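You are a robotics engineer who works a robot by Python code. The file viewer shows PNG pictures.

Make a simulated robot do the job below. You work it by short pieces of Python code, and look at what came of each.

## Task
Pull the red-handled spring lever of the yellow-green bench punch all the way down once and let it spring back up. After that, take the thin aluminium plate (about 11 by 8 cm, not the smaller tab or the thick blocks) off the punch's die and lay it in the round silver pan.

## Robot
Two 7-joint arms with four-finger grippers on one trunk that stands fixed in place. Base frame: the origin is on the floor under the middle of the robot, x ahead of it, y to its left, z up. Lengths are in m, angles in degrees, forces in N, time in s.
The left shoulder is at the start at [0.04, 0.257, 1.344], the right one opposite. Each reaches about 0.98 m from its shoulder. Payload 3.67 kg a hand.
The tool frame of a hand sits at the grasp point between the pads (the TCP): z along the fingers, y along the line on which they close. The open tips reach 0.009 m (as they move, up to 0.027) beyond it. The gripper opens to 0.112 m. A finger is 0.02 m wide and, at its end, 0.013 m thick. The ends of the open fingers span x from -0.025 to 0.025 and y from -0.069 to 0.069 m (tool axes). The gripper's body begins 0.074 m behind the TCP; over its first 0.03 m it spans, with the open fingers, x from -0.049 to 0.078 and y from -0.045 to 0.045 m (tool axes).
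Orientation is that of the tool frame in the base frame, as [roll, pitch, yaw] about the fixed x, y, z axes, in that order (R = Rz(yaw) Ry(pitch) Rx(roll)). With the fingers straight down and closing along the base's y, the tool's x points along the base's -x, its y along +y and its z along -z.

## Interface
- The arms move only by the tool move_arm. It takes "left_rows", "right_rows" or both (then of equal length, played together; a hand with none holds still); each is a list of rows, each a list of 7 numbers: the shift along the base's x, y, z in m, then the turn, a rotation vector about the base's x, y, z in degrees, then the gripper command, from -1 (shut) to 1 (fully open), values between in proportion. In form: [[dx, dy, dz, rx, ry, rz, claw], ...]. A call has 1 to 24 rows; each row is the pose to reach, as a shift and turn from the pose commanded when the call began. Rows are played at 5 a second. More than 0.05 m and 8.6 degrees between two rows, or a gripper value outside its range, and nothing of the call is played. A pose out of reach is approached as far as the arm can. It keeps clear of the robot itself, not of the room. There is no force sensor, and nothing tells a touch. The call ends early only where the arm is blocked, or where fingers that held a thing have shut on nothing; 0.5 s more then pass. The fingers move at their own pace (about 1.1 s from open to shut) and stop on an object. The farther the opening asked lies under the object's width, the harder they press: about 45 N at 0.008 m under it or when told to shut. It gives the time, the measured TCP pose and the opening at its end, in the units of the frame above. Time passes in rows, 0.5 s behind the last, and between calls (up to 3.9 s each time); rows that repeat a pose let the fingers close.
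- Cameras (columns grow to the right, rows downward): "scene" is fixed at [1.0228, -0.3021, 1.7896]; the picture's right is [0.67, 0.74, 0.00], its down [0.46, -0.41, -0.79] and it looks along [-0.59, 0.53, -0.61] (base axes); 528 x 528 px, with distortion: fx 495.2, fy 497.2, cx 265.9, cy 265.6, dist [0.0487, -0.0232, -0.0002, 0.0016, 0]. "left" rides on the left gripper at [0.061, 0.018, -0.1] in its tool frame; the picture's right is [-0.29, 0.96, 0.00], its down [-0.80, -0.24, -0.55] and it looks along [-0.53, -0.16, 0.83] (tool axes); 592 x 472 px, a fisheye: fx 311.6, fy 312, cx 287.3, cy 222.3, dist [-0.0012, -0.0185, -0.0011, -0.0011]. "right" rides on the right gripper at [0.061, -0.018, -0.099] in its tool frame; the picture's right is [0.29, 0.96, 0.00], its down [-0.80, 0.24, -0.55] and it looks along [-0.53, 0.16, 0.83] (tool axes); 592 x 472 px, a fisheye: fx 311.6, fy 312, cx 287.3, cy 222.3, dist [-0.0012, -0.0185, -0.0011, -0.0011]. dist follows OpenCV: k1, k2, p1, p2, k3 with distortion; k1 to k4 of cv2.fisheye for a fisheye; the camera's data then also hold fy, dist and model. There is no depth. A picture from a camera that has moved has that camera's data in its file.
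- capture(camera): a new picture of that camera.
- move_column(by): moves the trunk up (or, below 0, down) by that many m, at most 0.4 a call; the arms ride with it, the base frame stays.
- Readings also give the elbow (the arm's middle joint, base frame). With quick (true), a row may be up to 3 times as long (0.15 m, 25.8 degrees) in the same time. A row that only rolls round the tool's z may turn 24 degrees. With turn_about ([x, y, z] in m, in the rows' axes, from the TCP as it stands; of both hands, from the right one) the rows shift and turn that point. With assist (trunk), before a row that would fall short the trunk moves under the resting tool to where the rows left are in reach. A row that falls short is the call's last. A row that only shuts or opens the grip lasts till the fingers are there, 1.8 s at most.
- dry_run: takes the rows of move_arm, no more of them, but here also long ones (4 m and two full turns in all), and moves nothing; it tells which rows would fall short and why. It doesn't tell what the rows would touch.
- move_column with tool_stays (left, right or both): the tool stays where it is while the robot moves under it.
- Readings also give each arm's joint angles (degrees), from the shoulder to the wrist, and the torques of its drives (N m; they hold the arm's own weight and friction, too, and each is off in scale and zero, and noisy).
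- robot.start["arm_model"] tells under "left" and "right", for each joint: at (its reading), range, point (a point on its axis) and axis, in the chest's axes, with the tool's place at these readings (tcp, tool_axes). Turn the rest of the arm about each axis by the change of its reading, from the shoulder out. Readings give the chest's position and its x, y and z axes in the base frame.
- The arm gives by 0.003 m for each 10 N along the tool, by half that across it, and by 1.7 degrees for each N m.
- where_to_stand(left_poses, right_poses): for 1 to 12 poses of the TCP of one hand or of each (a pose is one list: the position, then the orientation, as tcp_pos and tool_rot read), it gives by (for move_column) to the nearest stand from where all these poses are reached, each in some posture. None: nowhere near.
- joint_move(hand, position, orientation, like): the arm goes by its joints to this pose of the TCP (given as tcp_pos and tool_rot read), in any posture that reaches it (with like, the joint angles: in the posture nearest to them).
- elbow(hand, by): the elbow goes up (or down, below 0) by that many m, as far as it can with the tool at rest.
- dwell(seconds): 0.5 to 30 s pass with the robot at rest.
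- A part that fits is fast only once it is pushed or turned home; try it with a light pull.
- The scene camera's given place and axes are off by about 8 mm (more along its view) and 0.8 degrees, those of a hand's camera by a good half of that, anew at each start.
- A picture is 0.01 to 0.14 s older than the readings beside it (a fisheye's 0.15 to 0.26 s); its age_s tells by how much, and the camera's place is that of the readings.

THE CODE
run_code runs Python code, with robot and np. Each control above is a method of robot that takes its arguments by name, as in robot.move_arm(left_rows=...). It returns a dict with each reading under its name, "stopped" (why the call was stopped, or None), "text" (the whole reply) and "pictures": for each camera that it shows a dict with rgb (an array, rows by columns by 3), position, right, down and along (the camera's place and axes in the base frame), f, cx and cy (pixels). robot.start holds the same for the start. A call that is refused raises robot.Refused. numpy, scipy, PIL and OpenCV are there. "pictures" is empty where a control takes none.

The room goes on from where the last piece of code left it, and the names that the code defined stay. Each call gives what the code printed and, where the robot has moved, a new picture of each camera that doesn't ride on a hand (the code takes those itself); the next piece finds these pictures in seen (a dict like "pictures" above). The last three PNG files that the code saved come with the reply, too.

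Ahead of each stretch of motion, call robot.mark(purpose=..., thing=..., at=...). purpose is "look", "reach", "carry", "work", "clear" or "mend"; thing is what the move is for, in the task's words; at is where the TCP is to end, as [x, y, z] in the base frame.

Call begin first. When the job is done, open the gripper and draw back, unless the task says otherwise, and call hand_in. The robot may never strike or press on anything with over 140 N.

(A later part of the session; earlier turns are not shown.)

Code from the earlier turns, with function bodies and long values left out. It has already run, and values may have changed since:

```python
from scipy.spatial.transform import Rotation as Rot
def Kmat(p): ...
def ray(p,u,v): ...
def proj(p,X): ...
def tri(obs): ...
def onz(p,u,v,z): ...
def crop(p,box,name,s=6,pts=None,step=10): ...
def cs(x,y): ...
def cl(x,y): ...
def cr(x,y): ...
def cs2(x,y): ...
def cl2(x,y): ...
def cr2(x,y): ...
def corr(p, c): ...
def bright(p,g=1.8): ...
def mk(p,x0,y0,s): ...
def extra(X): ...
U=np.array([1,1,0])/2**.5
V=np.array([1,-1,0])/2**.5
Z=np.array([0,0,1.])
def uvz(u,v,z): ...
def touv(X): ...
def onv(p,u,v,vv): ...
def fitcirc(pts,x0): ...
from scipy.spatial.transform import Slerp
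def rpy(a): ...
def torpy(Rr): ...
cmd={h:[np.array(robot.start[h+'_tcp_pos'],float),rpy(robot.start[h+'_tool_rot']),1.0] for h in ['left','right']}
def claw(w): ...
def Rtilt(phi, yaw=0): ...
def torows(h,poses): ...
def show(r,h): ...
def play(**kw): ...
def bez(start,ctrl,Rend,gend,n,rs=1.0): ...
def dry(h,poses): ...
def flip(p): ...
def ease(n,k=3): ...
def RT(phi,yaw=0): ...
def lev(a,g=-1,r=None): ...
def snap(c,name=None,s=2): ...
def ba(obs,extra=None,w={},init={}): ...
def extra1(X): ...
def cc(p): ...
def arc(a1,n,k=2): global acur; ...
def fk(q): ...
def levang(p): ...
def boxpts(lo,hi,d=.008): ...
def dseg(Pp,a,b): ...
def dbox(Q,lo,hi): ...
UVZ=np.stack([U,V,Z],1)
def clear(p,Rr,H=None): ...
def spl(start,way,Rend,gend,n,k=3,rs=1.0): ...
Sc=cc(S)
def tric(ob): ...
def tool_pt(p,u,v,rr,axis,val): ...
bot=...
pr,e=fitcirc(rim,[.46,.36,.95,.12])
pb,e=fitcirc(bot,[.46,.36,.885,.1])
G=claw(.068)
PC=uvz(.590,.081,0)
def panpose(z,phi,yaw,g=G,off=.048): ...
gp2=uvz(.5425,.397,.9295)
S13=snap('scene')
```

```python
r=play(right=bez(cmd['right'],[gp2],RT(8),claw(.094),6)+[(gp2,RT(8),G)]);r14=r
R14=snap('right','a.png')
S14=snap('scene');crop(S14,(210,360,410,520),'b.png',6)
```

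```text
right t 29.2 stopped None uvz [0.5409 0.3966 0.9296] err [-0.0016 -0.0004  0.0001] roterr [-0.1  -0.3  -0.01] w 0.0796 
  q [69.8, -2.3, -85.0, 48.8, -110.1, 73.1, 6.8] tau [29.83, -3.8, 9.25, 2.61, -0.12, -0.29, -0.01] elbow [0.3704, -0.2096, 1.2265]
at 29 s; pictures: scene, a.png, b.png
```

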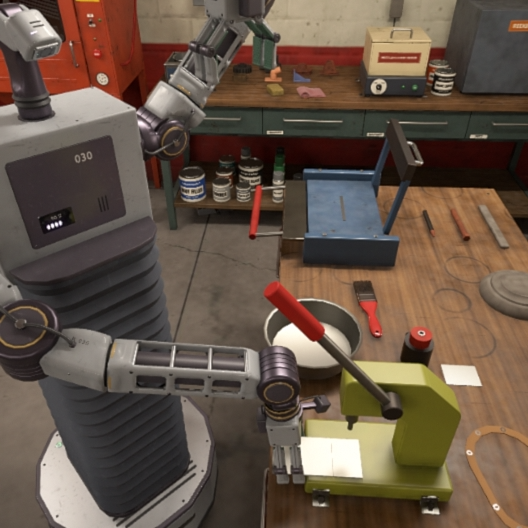

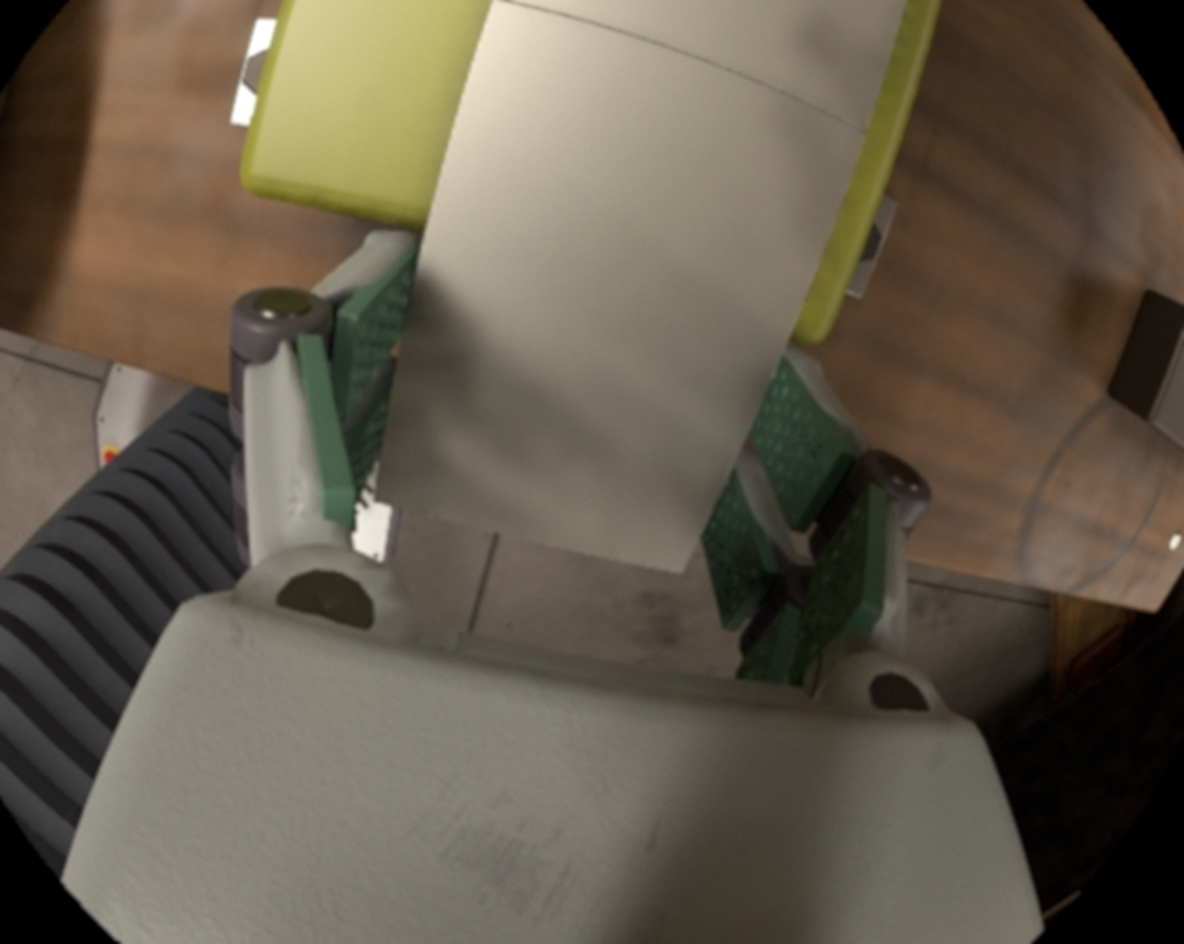

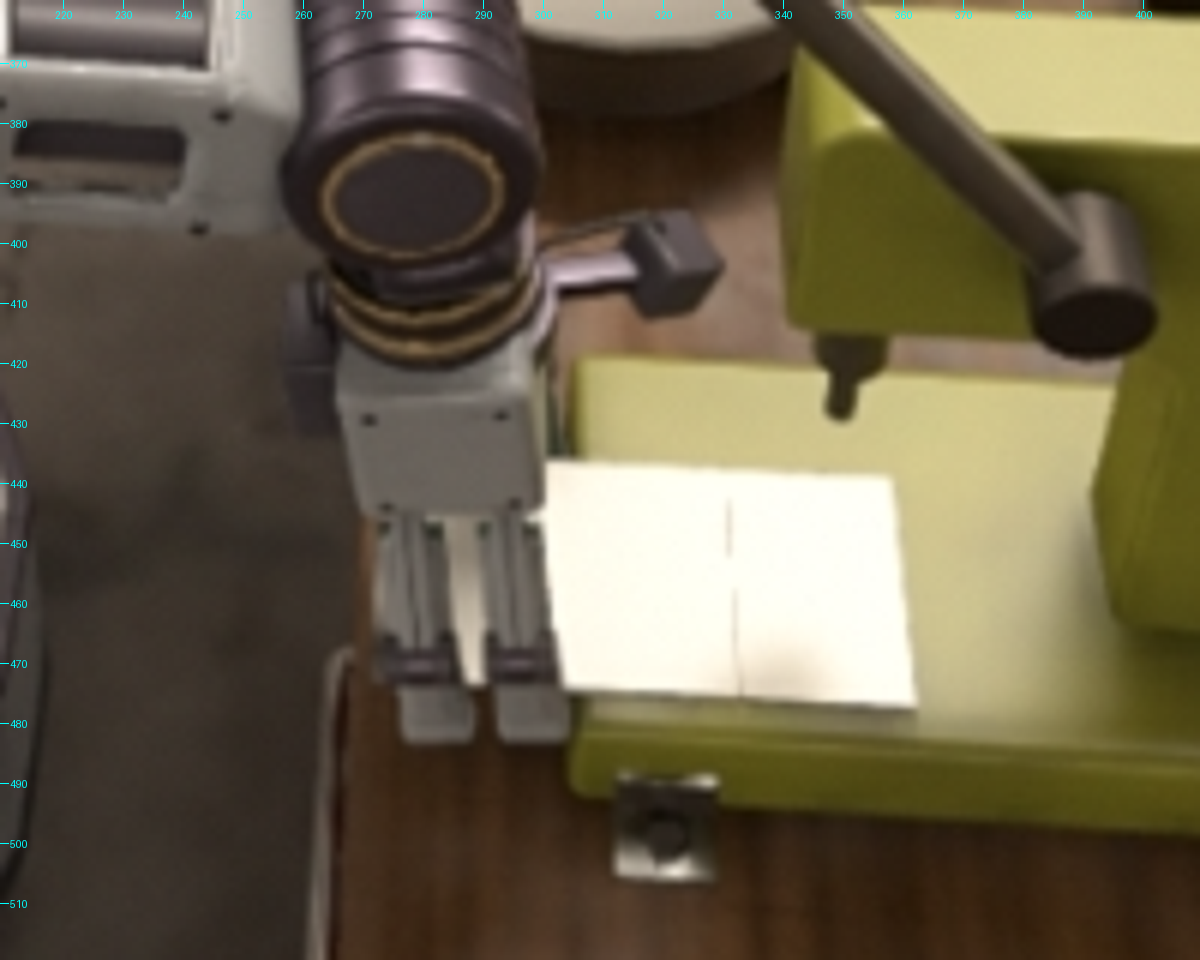

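```python
tp=uvz(.540,.3968,.9296);tr=rpy(r['right_tool_rot'])
PLc=tr.inv().apply(np.array([uvz(a,b,.923) for a,b in [(.506,.357),(.506,.437),(.676,.437),(.676,.357)]])-tp)
PL=tr.inv().apply(boxpts([.506,.357,.921],[.676,.437,.923])@UVZ.T-tp)
OFF=U*.0027
def panpose(z,phi,yaw=30,g=G,off=.051):
    d=Rot.from_rotvec(Z*np.radians(yaw)).apply(U);return (PC-d*off+Z*z+OFF,RT(phi,yaw),g)
e=panpose(1.09,8)
ps=bez(cmd['right'],[uvz(.47,.397,.96),uvz(.44,.33,.99),uvz(.50,.17,1.09),e[0]],e[1],G,18)
sl=Slerp([0,1],Rot.concatenate([RT(8),e[1]]))
ps=[(p[0],sl(float(np.clip((.397-p[0]@V)/(.397-e[0]@V),0,1))),G) for p in ps]
for p in ps:
    Q=(p[1].apply(PL)+p[0])@UVZ
    print(touv(p[0]),clear(*p[:2]),'ram',round(dseg(Q,np.array([.65,.38,.995]),np.array([.65,.38,1.07])).min()-.011,3),'head',round(dbox(Q,[.622,.353,1.058],[.82,.41,1.155]).min(),3))
print(dry('right',ps+[panpose(1.058,4),panpose(1.15,8)]))
```

```text
[0.5393 0.397  0.9309] [0.045 0.007] ram 0.059 head 0.133
[0.5301 0.3962 0.9349] [0.049 0.016] ram 0.055 head 0.129
[0.5162 0.3929 0.9419] [0.055 0.029] ram 0.048 head 0.122
[0.502  0.3855 0.9509] [0.06  0.044] ram 0.041 head 0.113
[0.4907 0.3744 0.9607] [0.061 0.055] ram 0.035 head 0.103
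[0.4824 0.3598 0.9715] [0.059 0.063] ram 0.031 head 0.092
[0.4771 0.3417 0.9834] [0.058 0.071] ram 0.029 head 0.081
[0.4749 0.3206 0.9963] [0.062 0.082] ram 0.041 head 0.069
[0.4757 0.297  1.01  ] [0.072 0.097] ram 0.065 head 0.068
[0.4793 0.2712 1.0242] [0.089 0.098] ram 0.093 head 0.082
[0.4854 0.244  1.0385] [0.111 0.096] ram 0.125 head 0.105
[0.4939 0.2161 1.0524] [0.131 0.103] ram 0.154 head 0.131
[0.5042 0.1883 1.0653] [0.148 0.119] ram 0.181 head 0.156
[0.516  0.1616 1.0763] [0.164 0.139] ram 0.203 head 0.178
[0.5288 0.137  1.0847] [0.182 0.155] ram 0.22 head 0.195
[0.5398 0.1189 1.0889] [0.197 0.165] ram 0.231 head 0.205
[0.5464 0.1094 1.0899] [0.205 0.171] ram 0.236 head 0.21
[0.5485 0.1065 1.09  ] [0.208 0.173] ram 0.237 head 0.212
every row is in reach
at 29 s; pictures: scene
```

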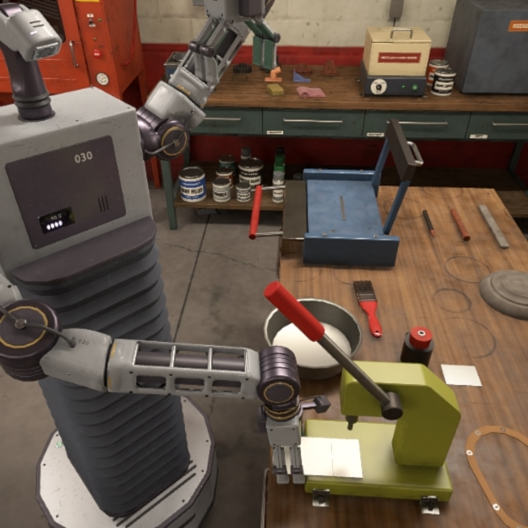

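```python
robot.mark(purpose='carry',thing='thin aluminium plate',at=[float(a) for a in panpose(.91,4)[0]])
r=play(right=ps);r15=r
R15=snap('right','a.png')
S15=snap('scene')
tp=np.array(r['right_tcp_pos']);tr=rpy(r['right_tool_rot'])
crop(S15,(200,200,400,400),'b.png',5,proj(Sc,tp+tr.apply(PLc)))
def circ(c,rr,n=36): return [np.array(c)+rr*np.array([np.cos(t),np.sin(t),0]) for t in np.linspace(0,2*np.pi,n,endpoint=False)]
crop(R15,(90,0,500,280),'c.png',3,proj(cc(R15),circ(pr[:3],pr[3])+circ(pb[:3],pb[3])+list(tp+tr.apply(PLc))))
print(touv((tp+tr.apply(PLc)).mean(0)))
```

```text
right t 33.1 stopped None uvz [0.5468 0.1051 1.0895] err [-0.0017 -0.0014 -0.0005] roterr [-0.44  0.03  0.04] w 0.0796 
  q [79.9, -19.2, -83.8, 63.2, -104.3, 86.2, 6.4] tau [23.82, -2.74, 12.56, 1.9, -0.3, -0.46, 0.05] elbow [0.3567, -0.1104, 1.2913]
[0.5911 0.0798 1.083 ]
at 33 s; pictures: scene, a.png, b.png, c.png
```

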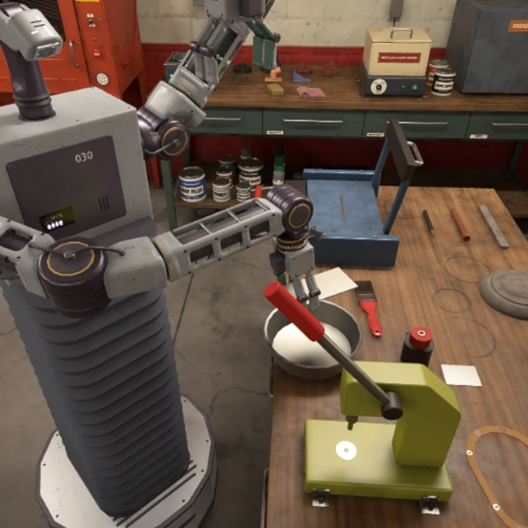

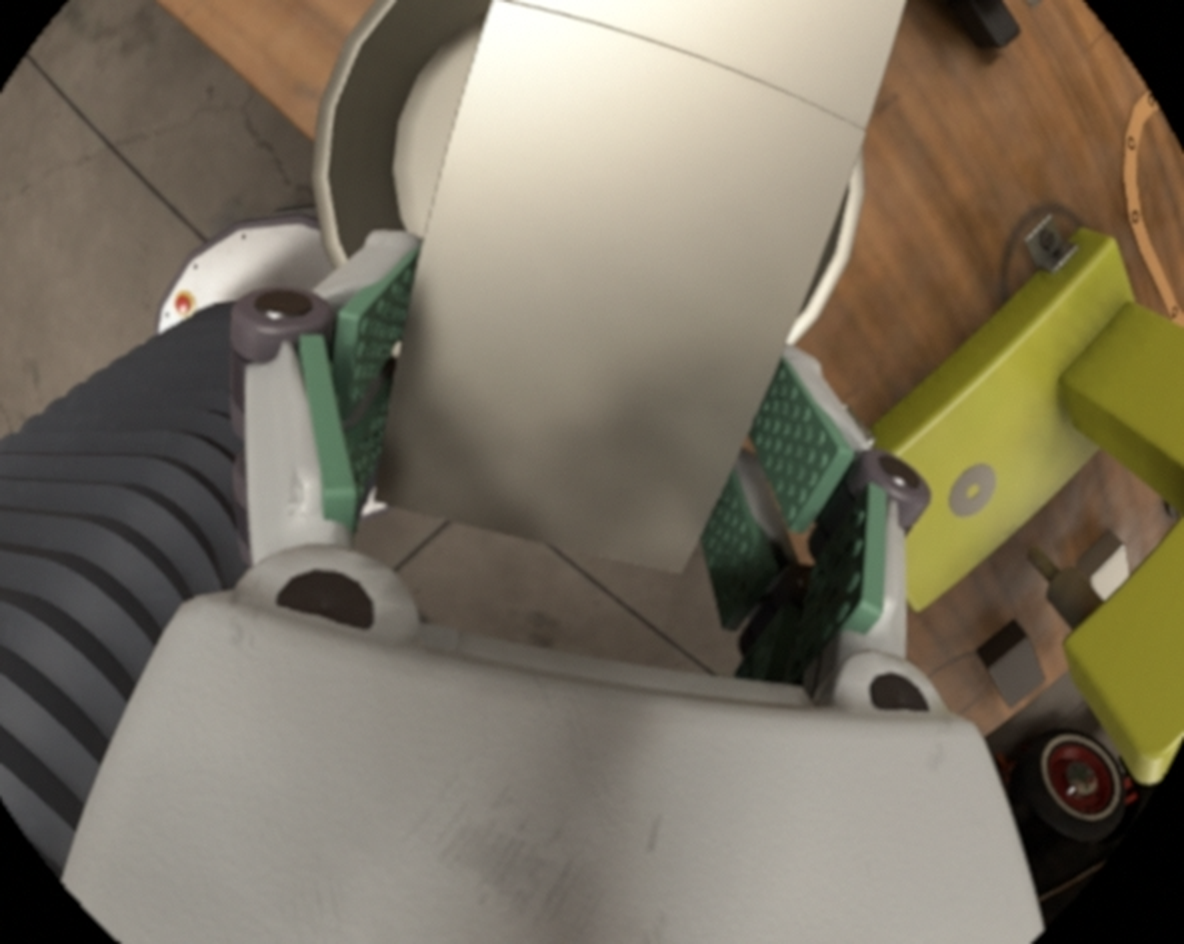

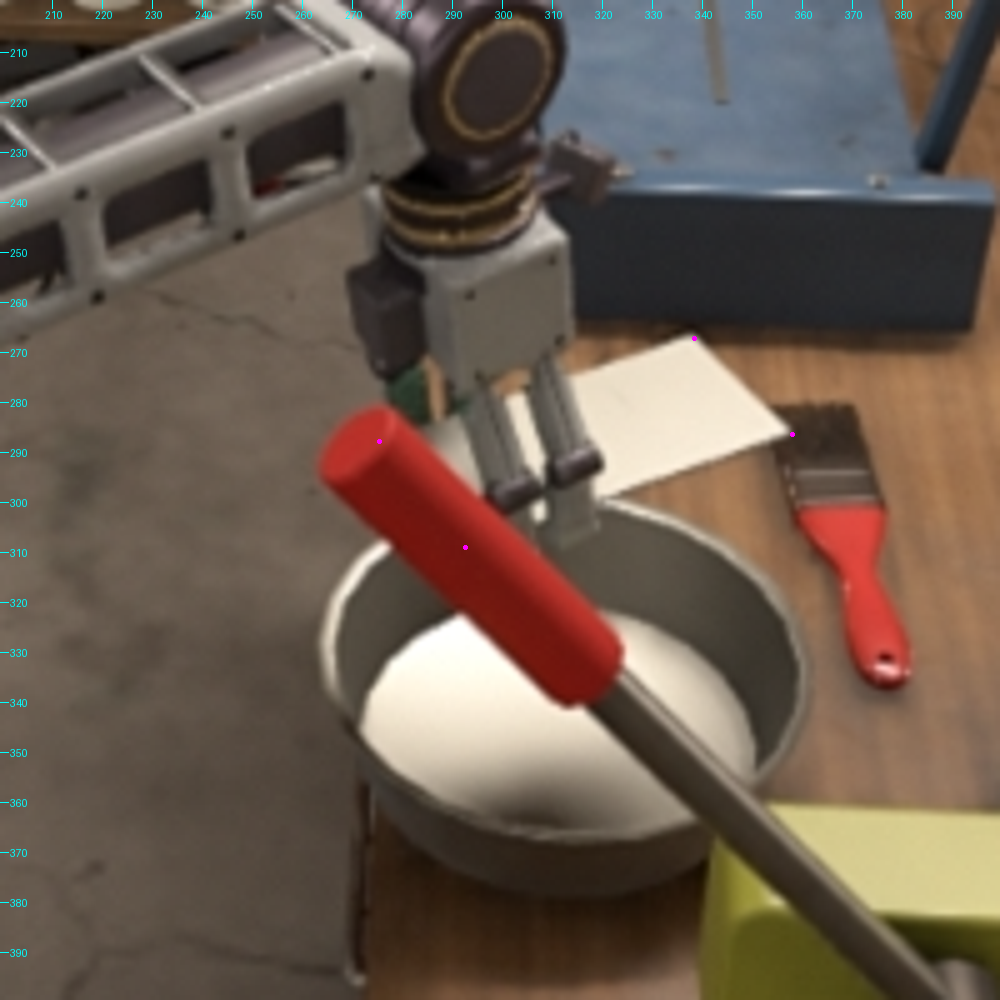

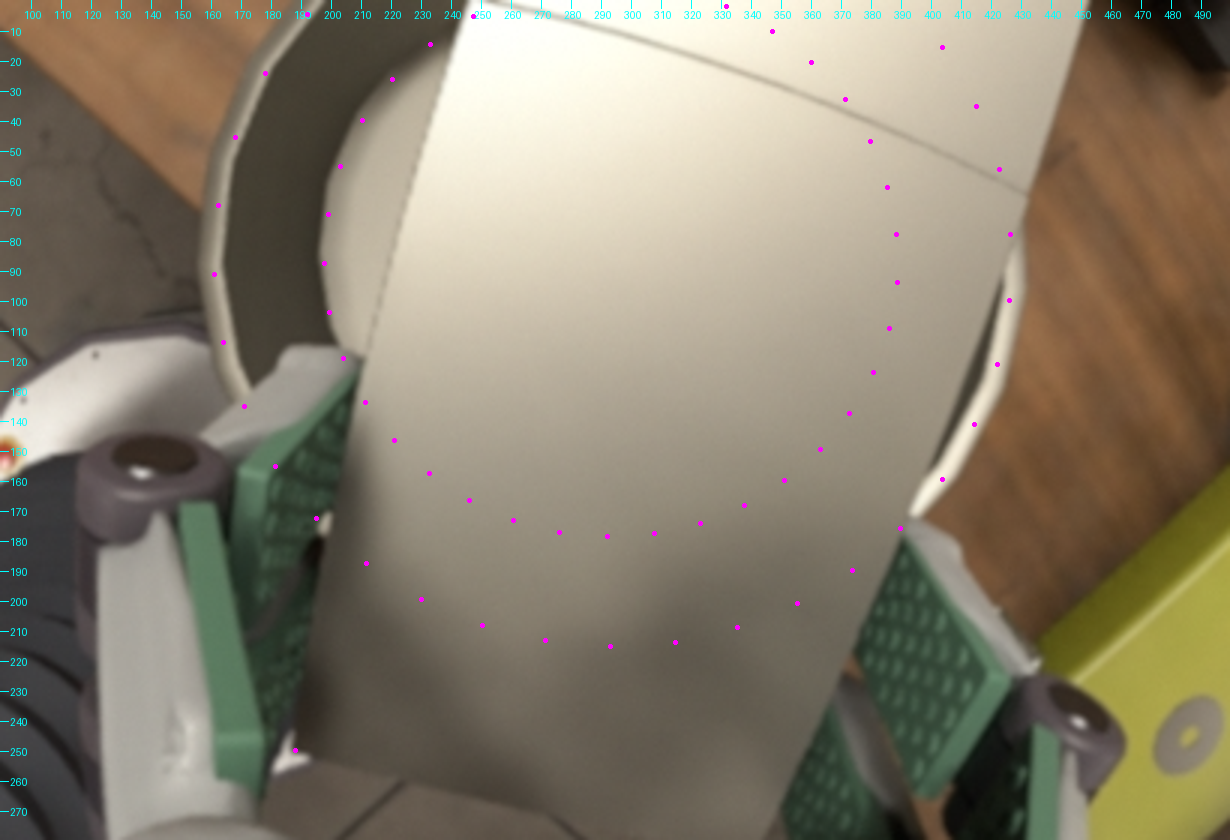

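```python
r=robot.move_column(by=-0.15);print(r['text'])
for h in cmd: cmd[h][0]=cmd[h][0]-Z*.15
show(r,'right');r16=r
R16=snap('right');S16=snap('scene')
tp=np.array(r['right_tcp_pos']);tr=rpy(r['right_tool_rot'])
crop(S16,(240,260,380,390),'b.png',8,proj(Sc,tp+tr.apply(PLc)))
crop(R16,(0,0,592,400),'c.png',2,proj(cc(R16),circ(pr[:3],pr[3])+circ(pb[:3],pb[3])+list(tp+tr.apply(PLc))),step=20)
L16=snap('left');
crop(L16,(200,60,450,300),'d.png',4,proj(cc(L16),circ(pr[:3],pr[3])+circ(pb[:3],pb[3])+list(tp+tr.apply(PLc))))
print(touv((tp+tr.apply(PLc)).mean(0)))
```

```text
t: 35.5
left_tcp_pos: [0.3558, 0.2429, 1.4026]
left_tool_rot: [-179.9, -0.1, -180.0]
left_gripper_width: 0.1118
left_joint angles: [-5.8, 134.6, 52.2, 100.1, -33.6, 111.4, -133.8]
left_joint torques: [9.91, 6.82, 6.96, -7.79, -0.2, -0.21, 0.1]
left_elbow: [0.0873, 0.4877, 1.4548]
right_tcp_pos: [0.4606, 0.3108, 0.9409]
right_tool_rot: [179.6, -7.9, 75.0]
right_gripper_width: 0.0796
right_joint angles: [79.2, -19.2, -82.9, 63.4, -105.4, 86.9, 6.3]
right_joint torques: [23.76, -4.55, 11.82, 2.04, -0.22, -0.45, -0.09]
right_elbow: [0.3572, -0.1111, 1.1369]
trunk travel left (down, up): [-0.314, 0.199]
chest position: [0.0042, 0.0027, 1.193]
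chest axes: [[1.0, 0.0, -0.0037], [0.0, 1.0, -0.0022], [0.0037, 0.0022, 1.0]]
right t 35.5 stopped None uvz [0.5455 0.1059 0.9409] err [-0.0031 -0.0006  0.0009] roterr [-0.39  0.11 -0.06] w 0.0796 
  q [79.2, -19.2, -82.9, 63.4, -105.4, 86.9, 6.3] tau [23.76, -4.55, 11.82, 2.04, -0.22, -0.45, -0.09] elbow [0.3572, -0.1111, 1.1369]
[0.5898 0.0806 0.9345]
at 36 s; pictures: scene, b.png, c.png, d.png
```

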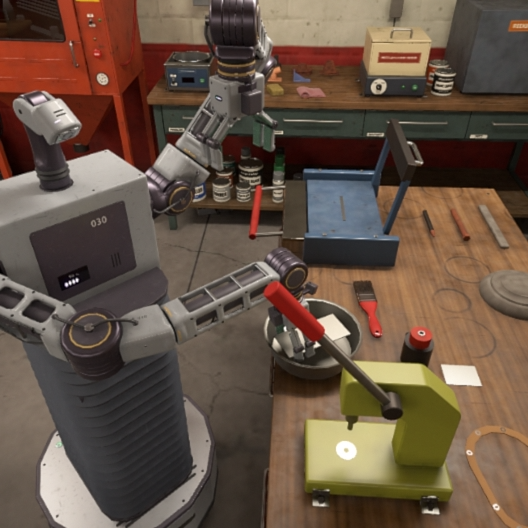

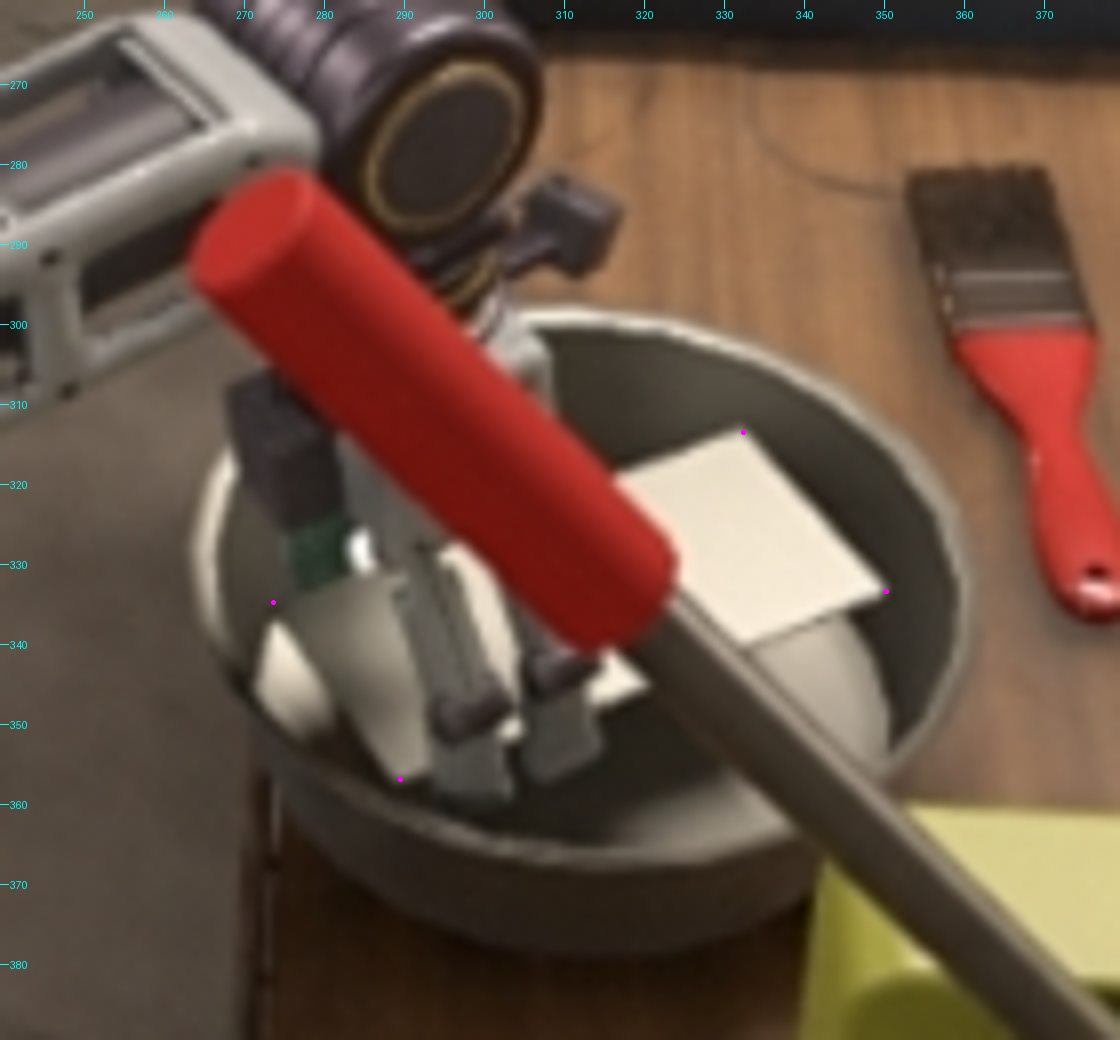

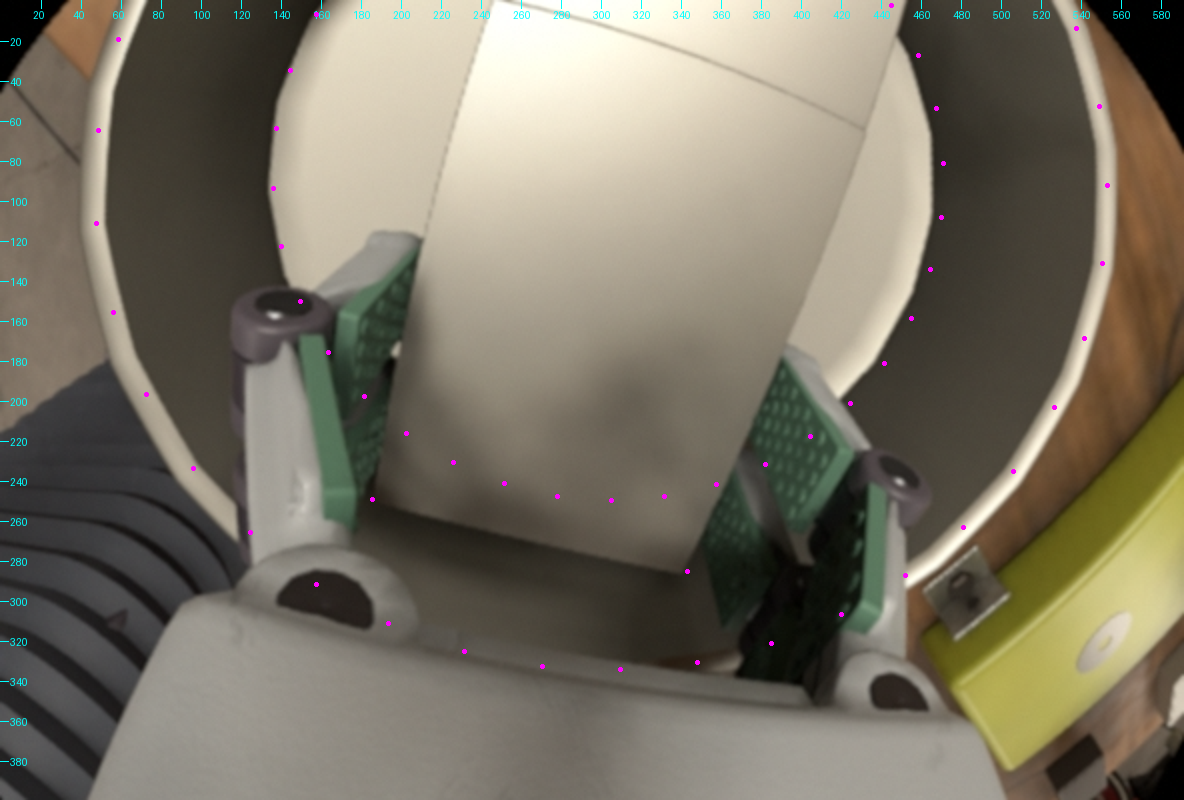

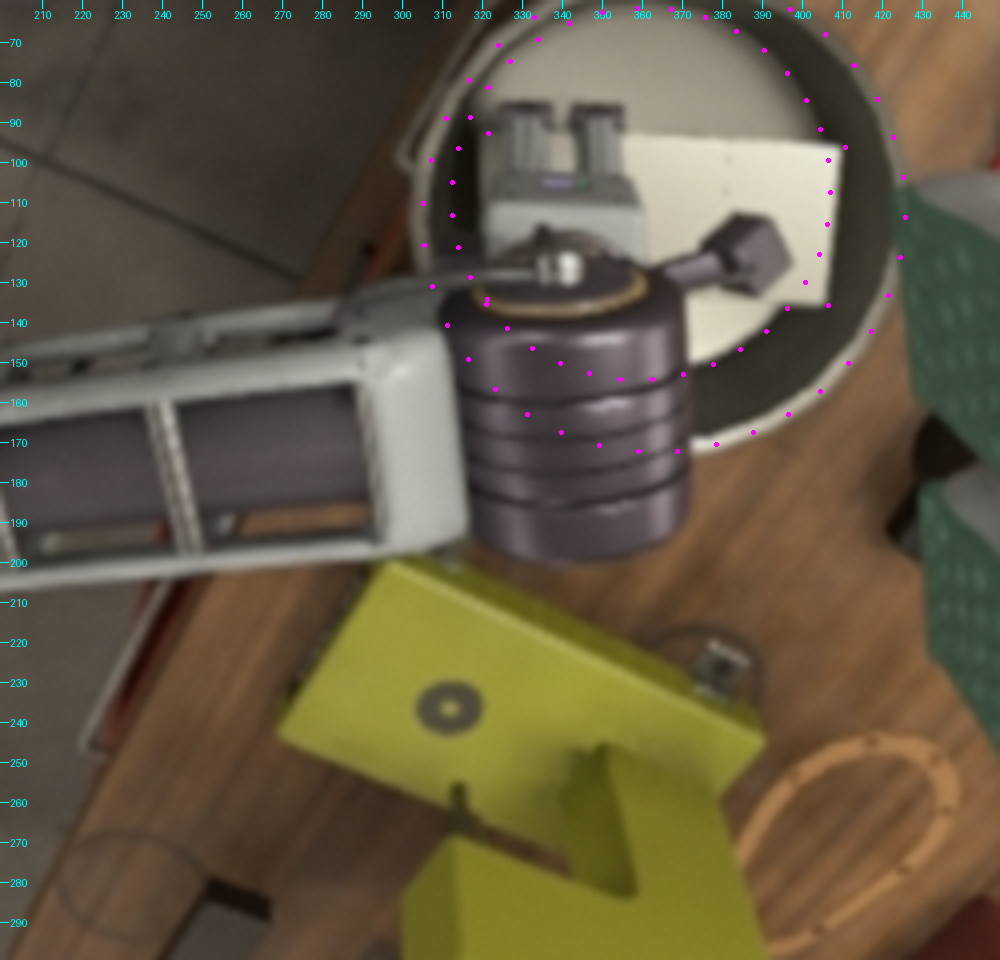

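```python
F16=mk(R16,0,0,2)
b2=bot+[F16(*a) for a in [(269,185),(277,100),(284,270),(308,20),(933,135),(933,210),(914,292),(877,358),(840,392),(912,62)]]
pb,e=fitcirc(b2,[.46,.36,.885,.1]);print(touv(pb[:3]),pb,e)
e=panpose(pb[2]+.0215,3.7,off=.0505)
ps=bez(cmd['right'],[e[0]],e[1],G,7)
t=dry('right',ps);print(t)
if t.startswith('every'):
    r=play(right=ps)
    R17=snap('right');S17=snap('scene')
    tp=np.array(r['right_tcp_pos']);tr=rpy(r['right_tool_rot'])
    crop(S17,(240,260,380,390),'b.png',8,proj(Sc,tp+tr.apply(PLc)))
    crop(R17,(0,0,592,400),'c.png',2,proj(cc(R17),circ(pr[:3],pr[3])+circ(pb[:3],pb[3])+list(tp+tr.apply(PLc))),step=20)
    L17=snap('left');crop(L17,(290,40,440,190),'d.png',6)
    print([touv(q) for q in tp+tr.apply(PLc)])
```

```text
[0.5907 0.08   0.8871] [0.47426982 0.3611387  0.88707098 0.09824633] [ 0.0006 -0.0005 -0.0015  0.001  -0.0004  0.0021 -0.0035  0.0012  0.0002
  0.0008 -0.0038 -0.0008  0.0016  0.001  -0.0002 -0.005   0.0012 -0.0021
  0.0014  0.0027  0.0029  0.0014 -0.0001  0.0026  0.001   0.0008  0.0014
  0.0006 -0.001  -0.0011 -0.0002 -0.0001 -0.0024 -0.0017]
every row is in reach
right t 37.2 stopped None uvz [0.5452 0.1061 0.9087] err [-0.0038 -0.0002  0.0001] roterr [-0.17  0.1   0.09] w 0.0796 
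  q [77.8, -22.6, -85.5, 57.1, -105.1, 87.6, 4.0] tau [24.11, -5.9, 11.14, 1.58, -0.17, -0.12, -0.1] elbow [0.3434, -0.0911, 1.1308]
[array([0.4955, 0.0889, 0.9044]), array([0.5356, 0.1581, 0.9046]), array([0.6823, 0.0731, 0.8927]), array([0.6422, 0.0039, 0.8926])]
at 37 s; pictures: scene, b.png, c.png, d.png
```

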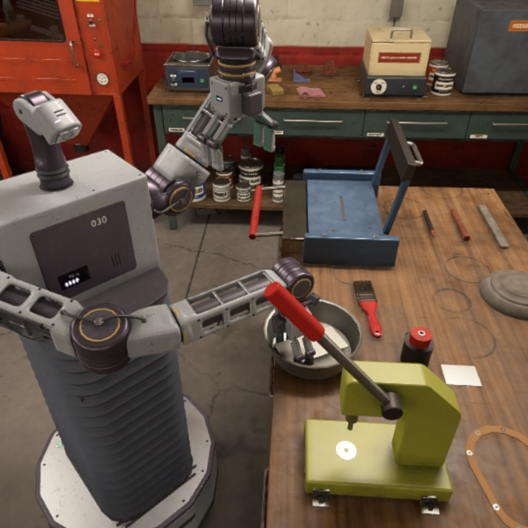

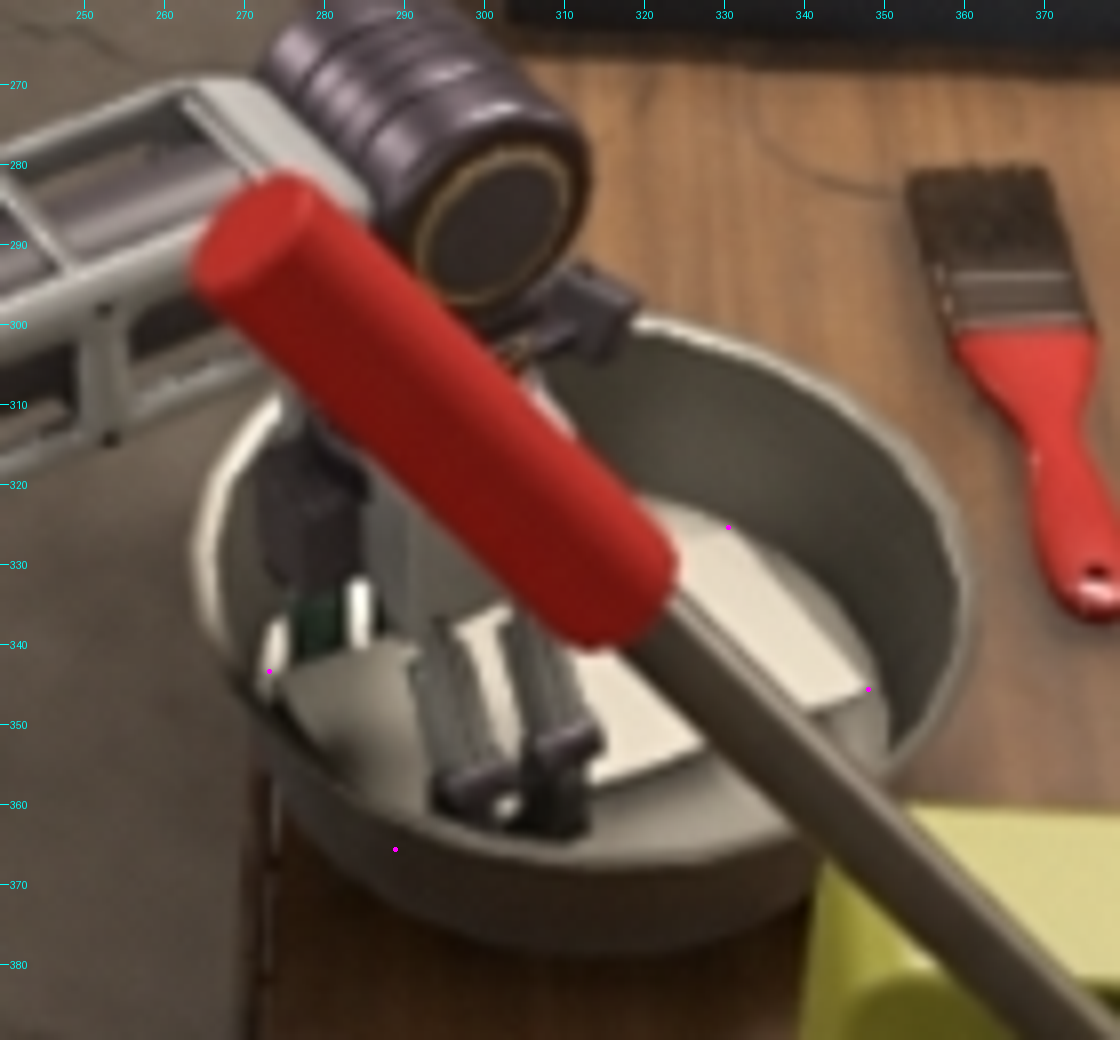

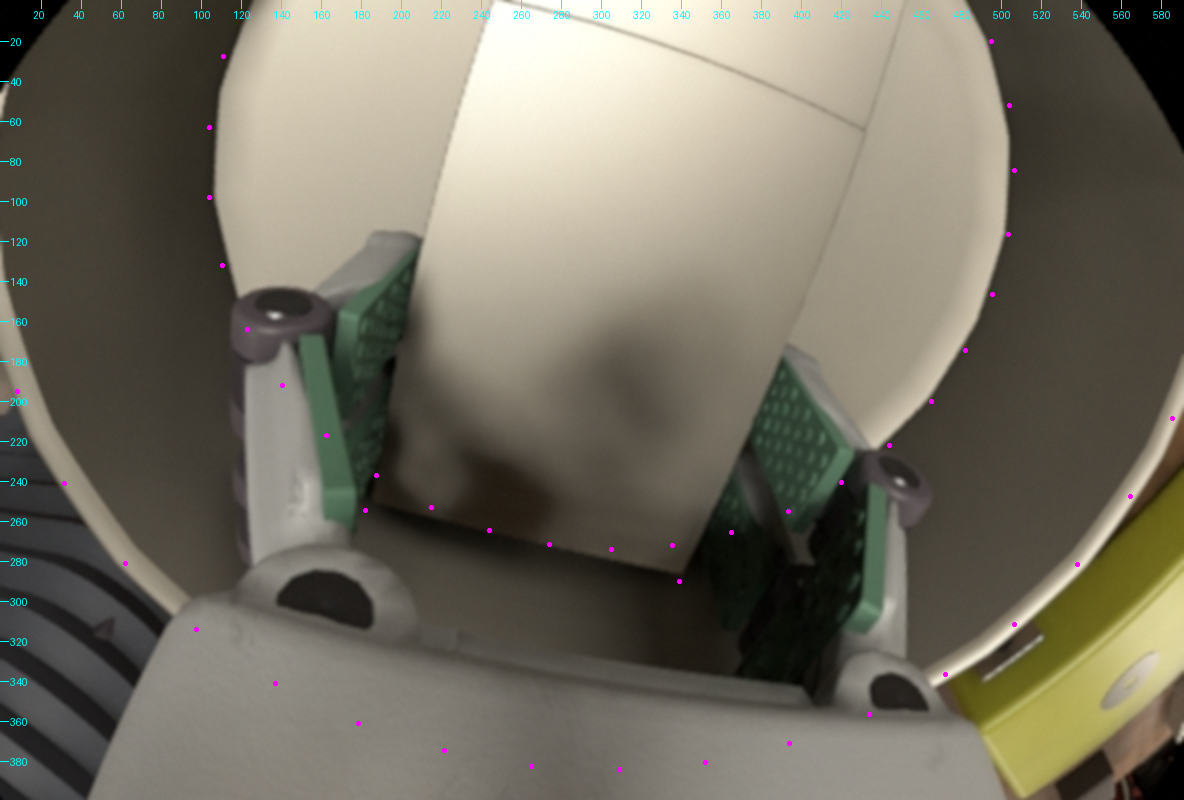

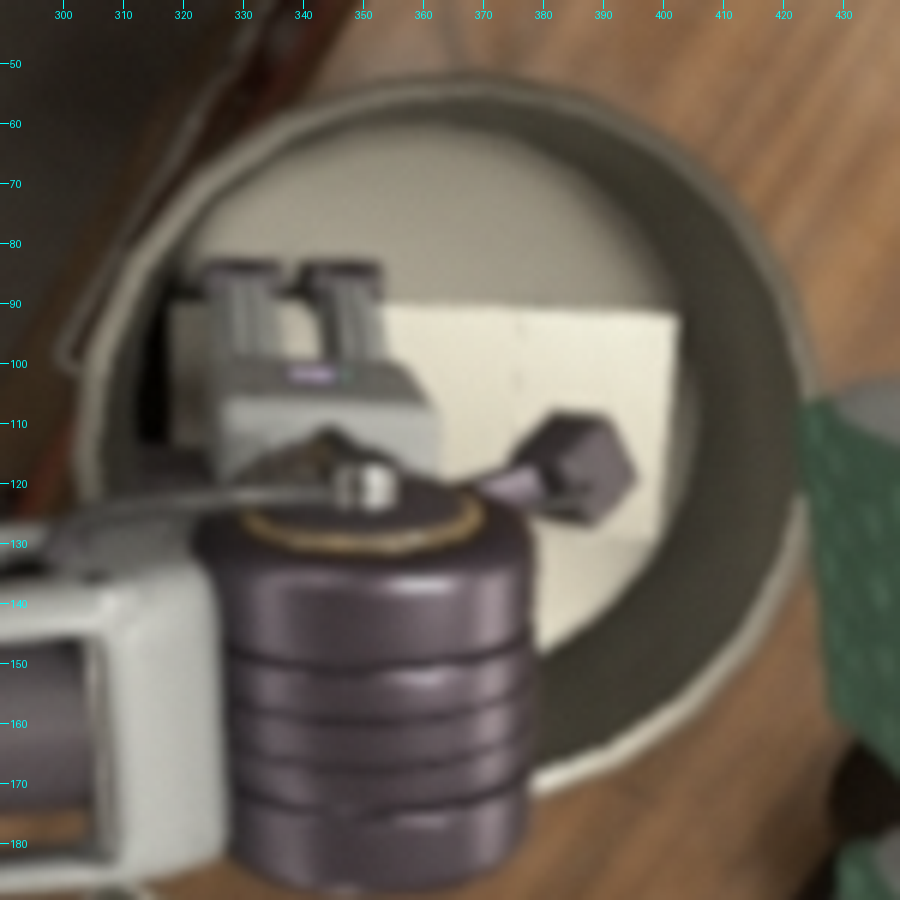

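```python
p0,R0,_=cmd['right']
end=uvz(.43,.20,1.05)
robot.mark(purpose='clear',thing='thin aluminium plate',at=[float(a) for a in end])
rel=(p0-Z*.0015,R0,claw(.088))
back=bez(rel,[p0+Z*.08,p0+Z*.135,end],RT(18,20),claw(.088),12)
back=[(p,Rr,claw(.088+.024*np.clip((p[2]-.98)/.06,0,1))) for p,Rr,_ in back]
t=dry('right',[rel]+back);print(t)
r=play(right=[(rel[0],R0,G),rel])
R18=snap('right','a.png');L18=snap('left');crop(L18,(290,40,440,190),'d.png',6)
```

```text
every row is in reach
right t 37.9 stopped None uvz [0.5465 0.1064 0.9061] err [-0.0024  0.0002 -0.001 ] roterr [-0.09  0.05 -0.01] w 0.0881 
  q [77.6, -22.7, -85.6, 56.8, -105.1, 87.6, 3.8] tau [22.81, -4.02, 10.95, 2.99, -0.22, -0.32, -0.06] elbow [0.3451, -0.09, 1.1288]
at 38 s; pictures: scene, a.png, d.png
```

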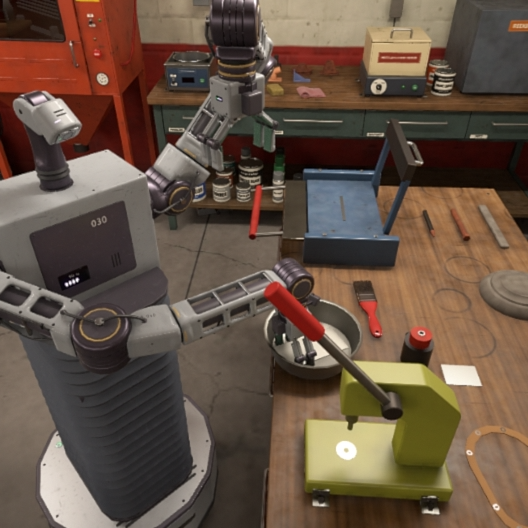

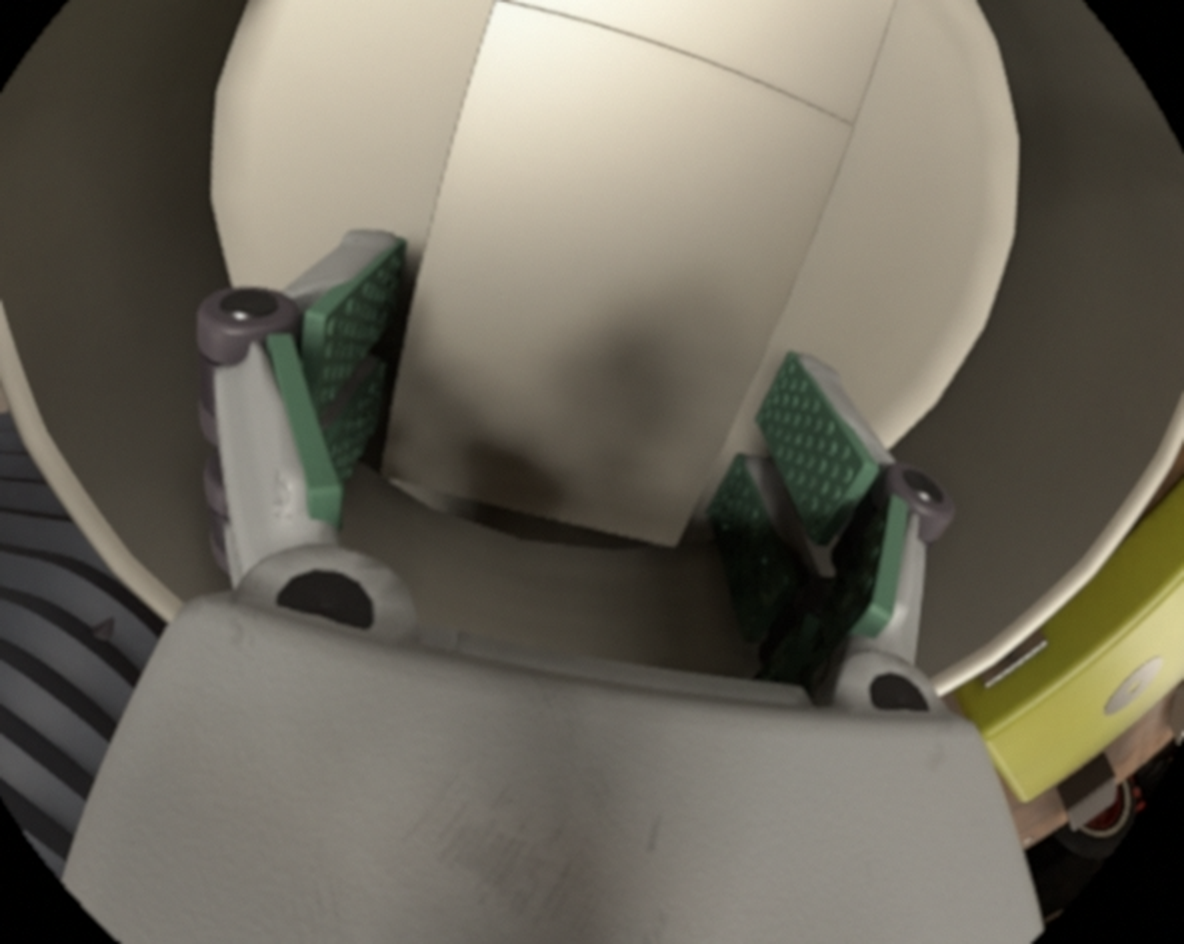

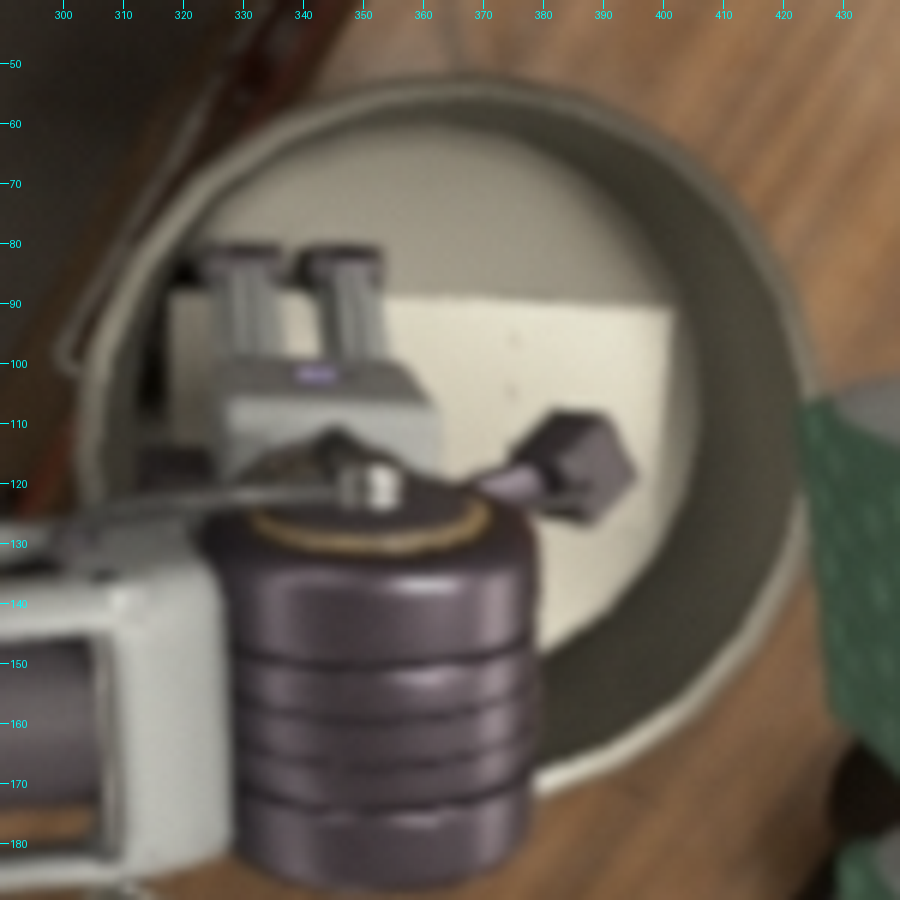

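```python
FING=np.vstack([boxpts([-.025,s*.044-.013*(s<0),-.02],[.025,s*.044+.013*(s>0),.017],.005) for s in(-1,1)]+[boxpts([-.025,s*.05-.02*(s<0),-.05],[.025,s*.05+.02*(s>0),-.012],.005) for s in(-1,1)])
def panclear(p,Rr):
    Q=Rr.apply(FING)+p-OFF;rad=np.hypot(*(Q[:,:2]-pr[:2]).T)
    return round(dseg(np.c_[rad,Q[:,2]],np.array([.098,.887]),np.array([.1135,.947])).min(),3)
cl_=[panclear(*p[:2]) for p in back];print(cl_)
if min(cl_)>=cl_[0]-.001:
    r=play(right=back)
    L19=snap('left');crop(L19,(200,20,460,330),'d.png',4)
    S19=snap('scene');print(levang(S19));crop(S19,(230,250,528,528),'b.png',4,proj(Sc,circ(pr[:3],pr[3])))
```

```text
[np.float64(0.003), np.float64(0.006), np.float64(0.011), np.float64(0.016), np.float64(0.024), np.float64(0.039), np.float64(0.052), np.float64(0.066), np.float64(0.081), np.float64(0.094), np.float64(0.104), np.float64(0.107)]
right t 40.8 stopped None uvz [0.4274 0.1998 1.0488] err [-0.0026 -0.0002 -0.0012] roterr [-0.27  0.1  -0.09] w 0.1096 
  q [81.0, 9.8, -72.8, 103.7, -103.6, 91.1, 25.4] tau [22.9, -1.72, 13.59, 0.54, -0.41, -0.42, -0.12] elbow [0.3872, -0.2851, 1.1467]
50.33
at 41 s; pictures: scene, d.png, b.png
```

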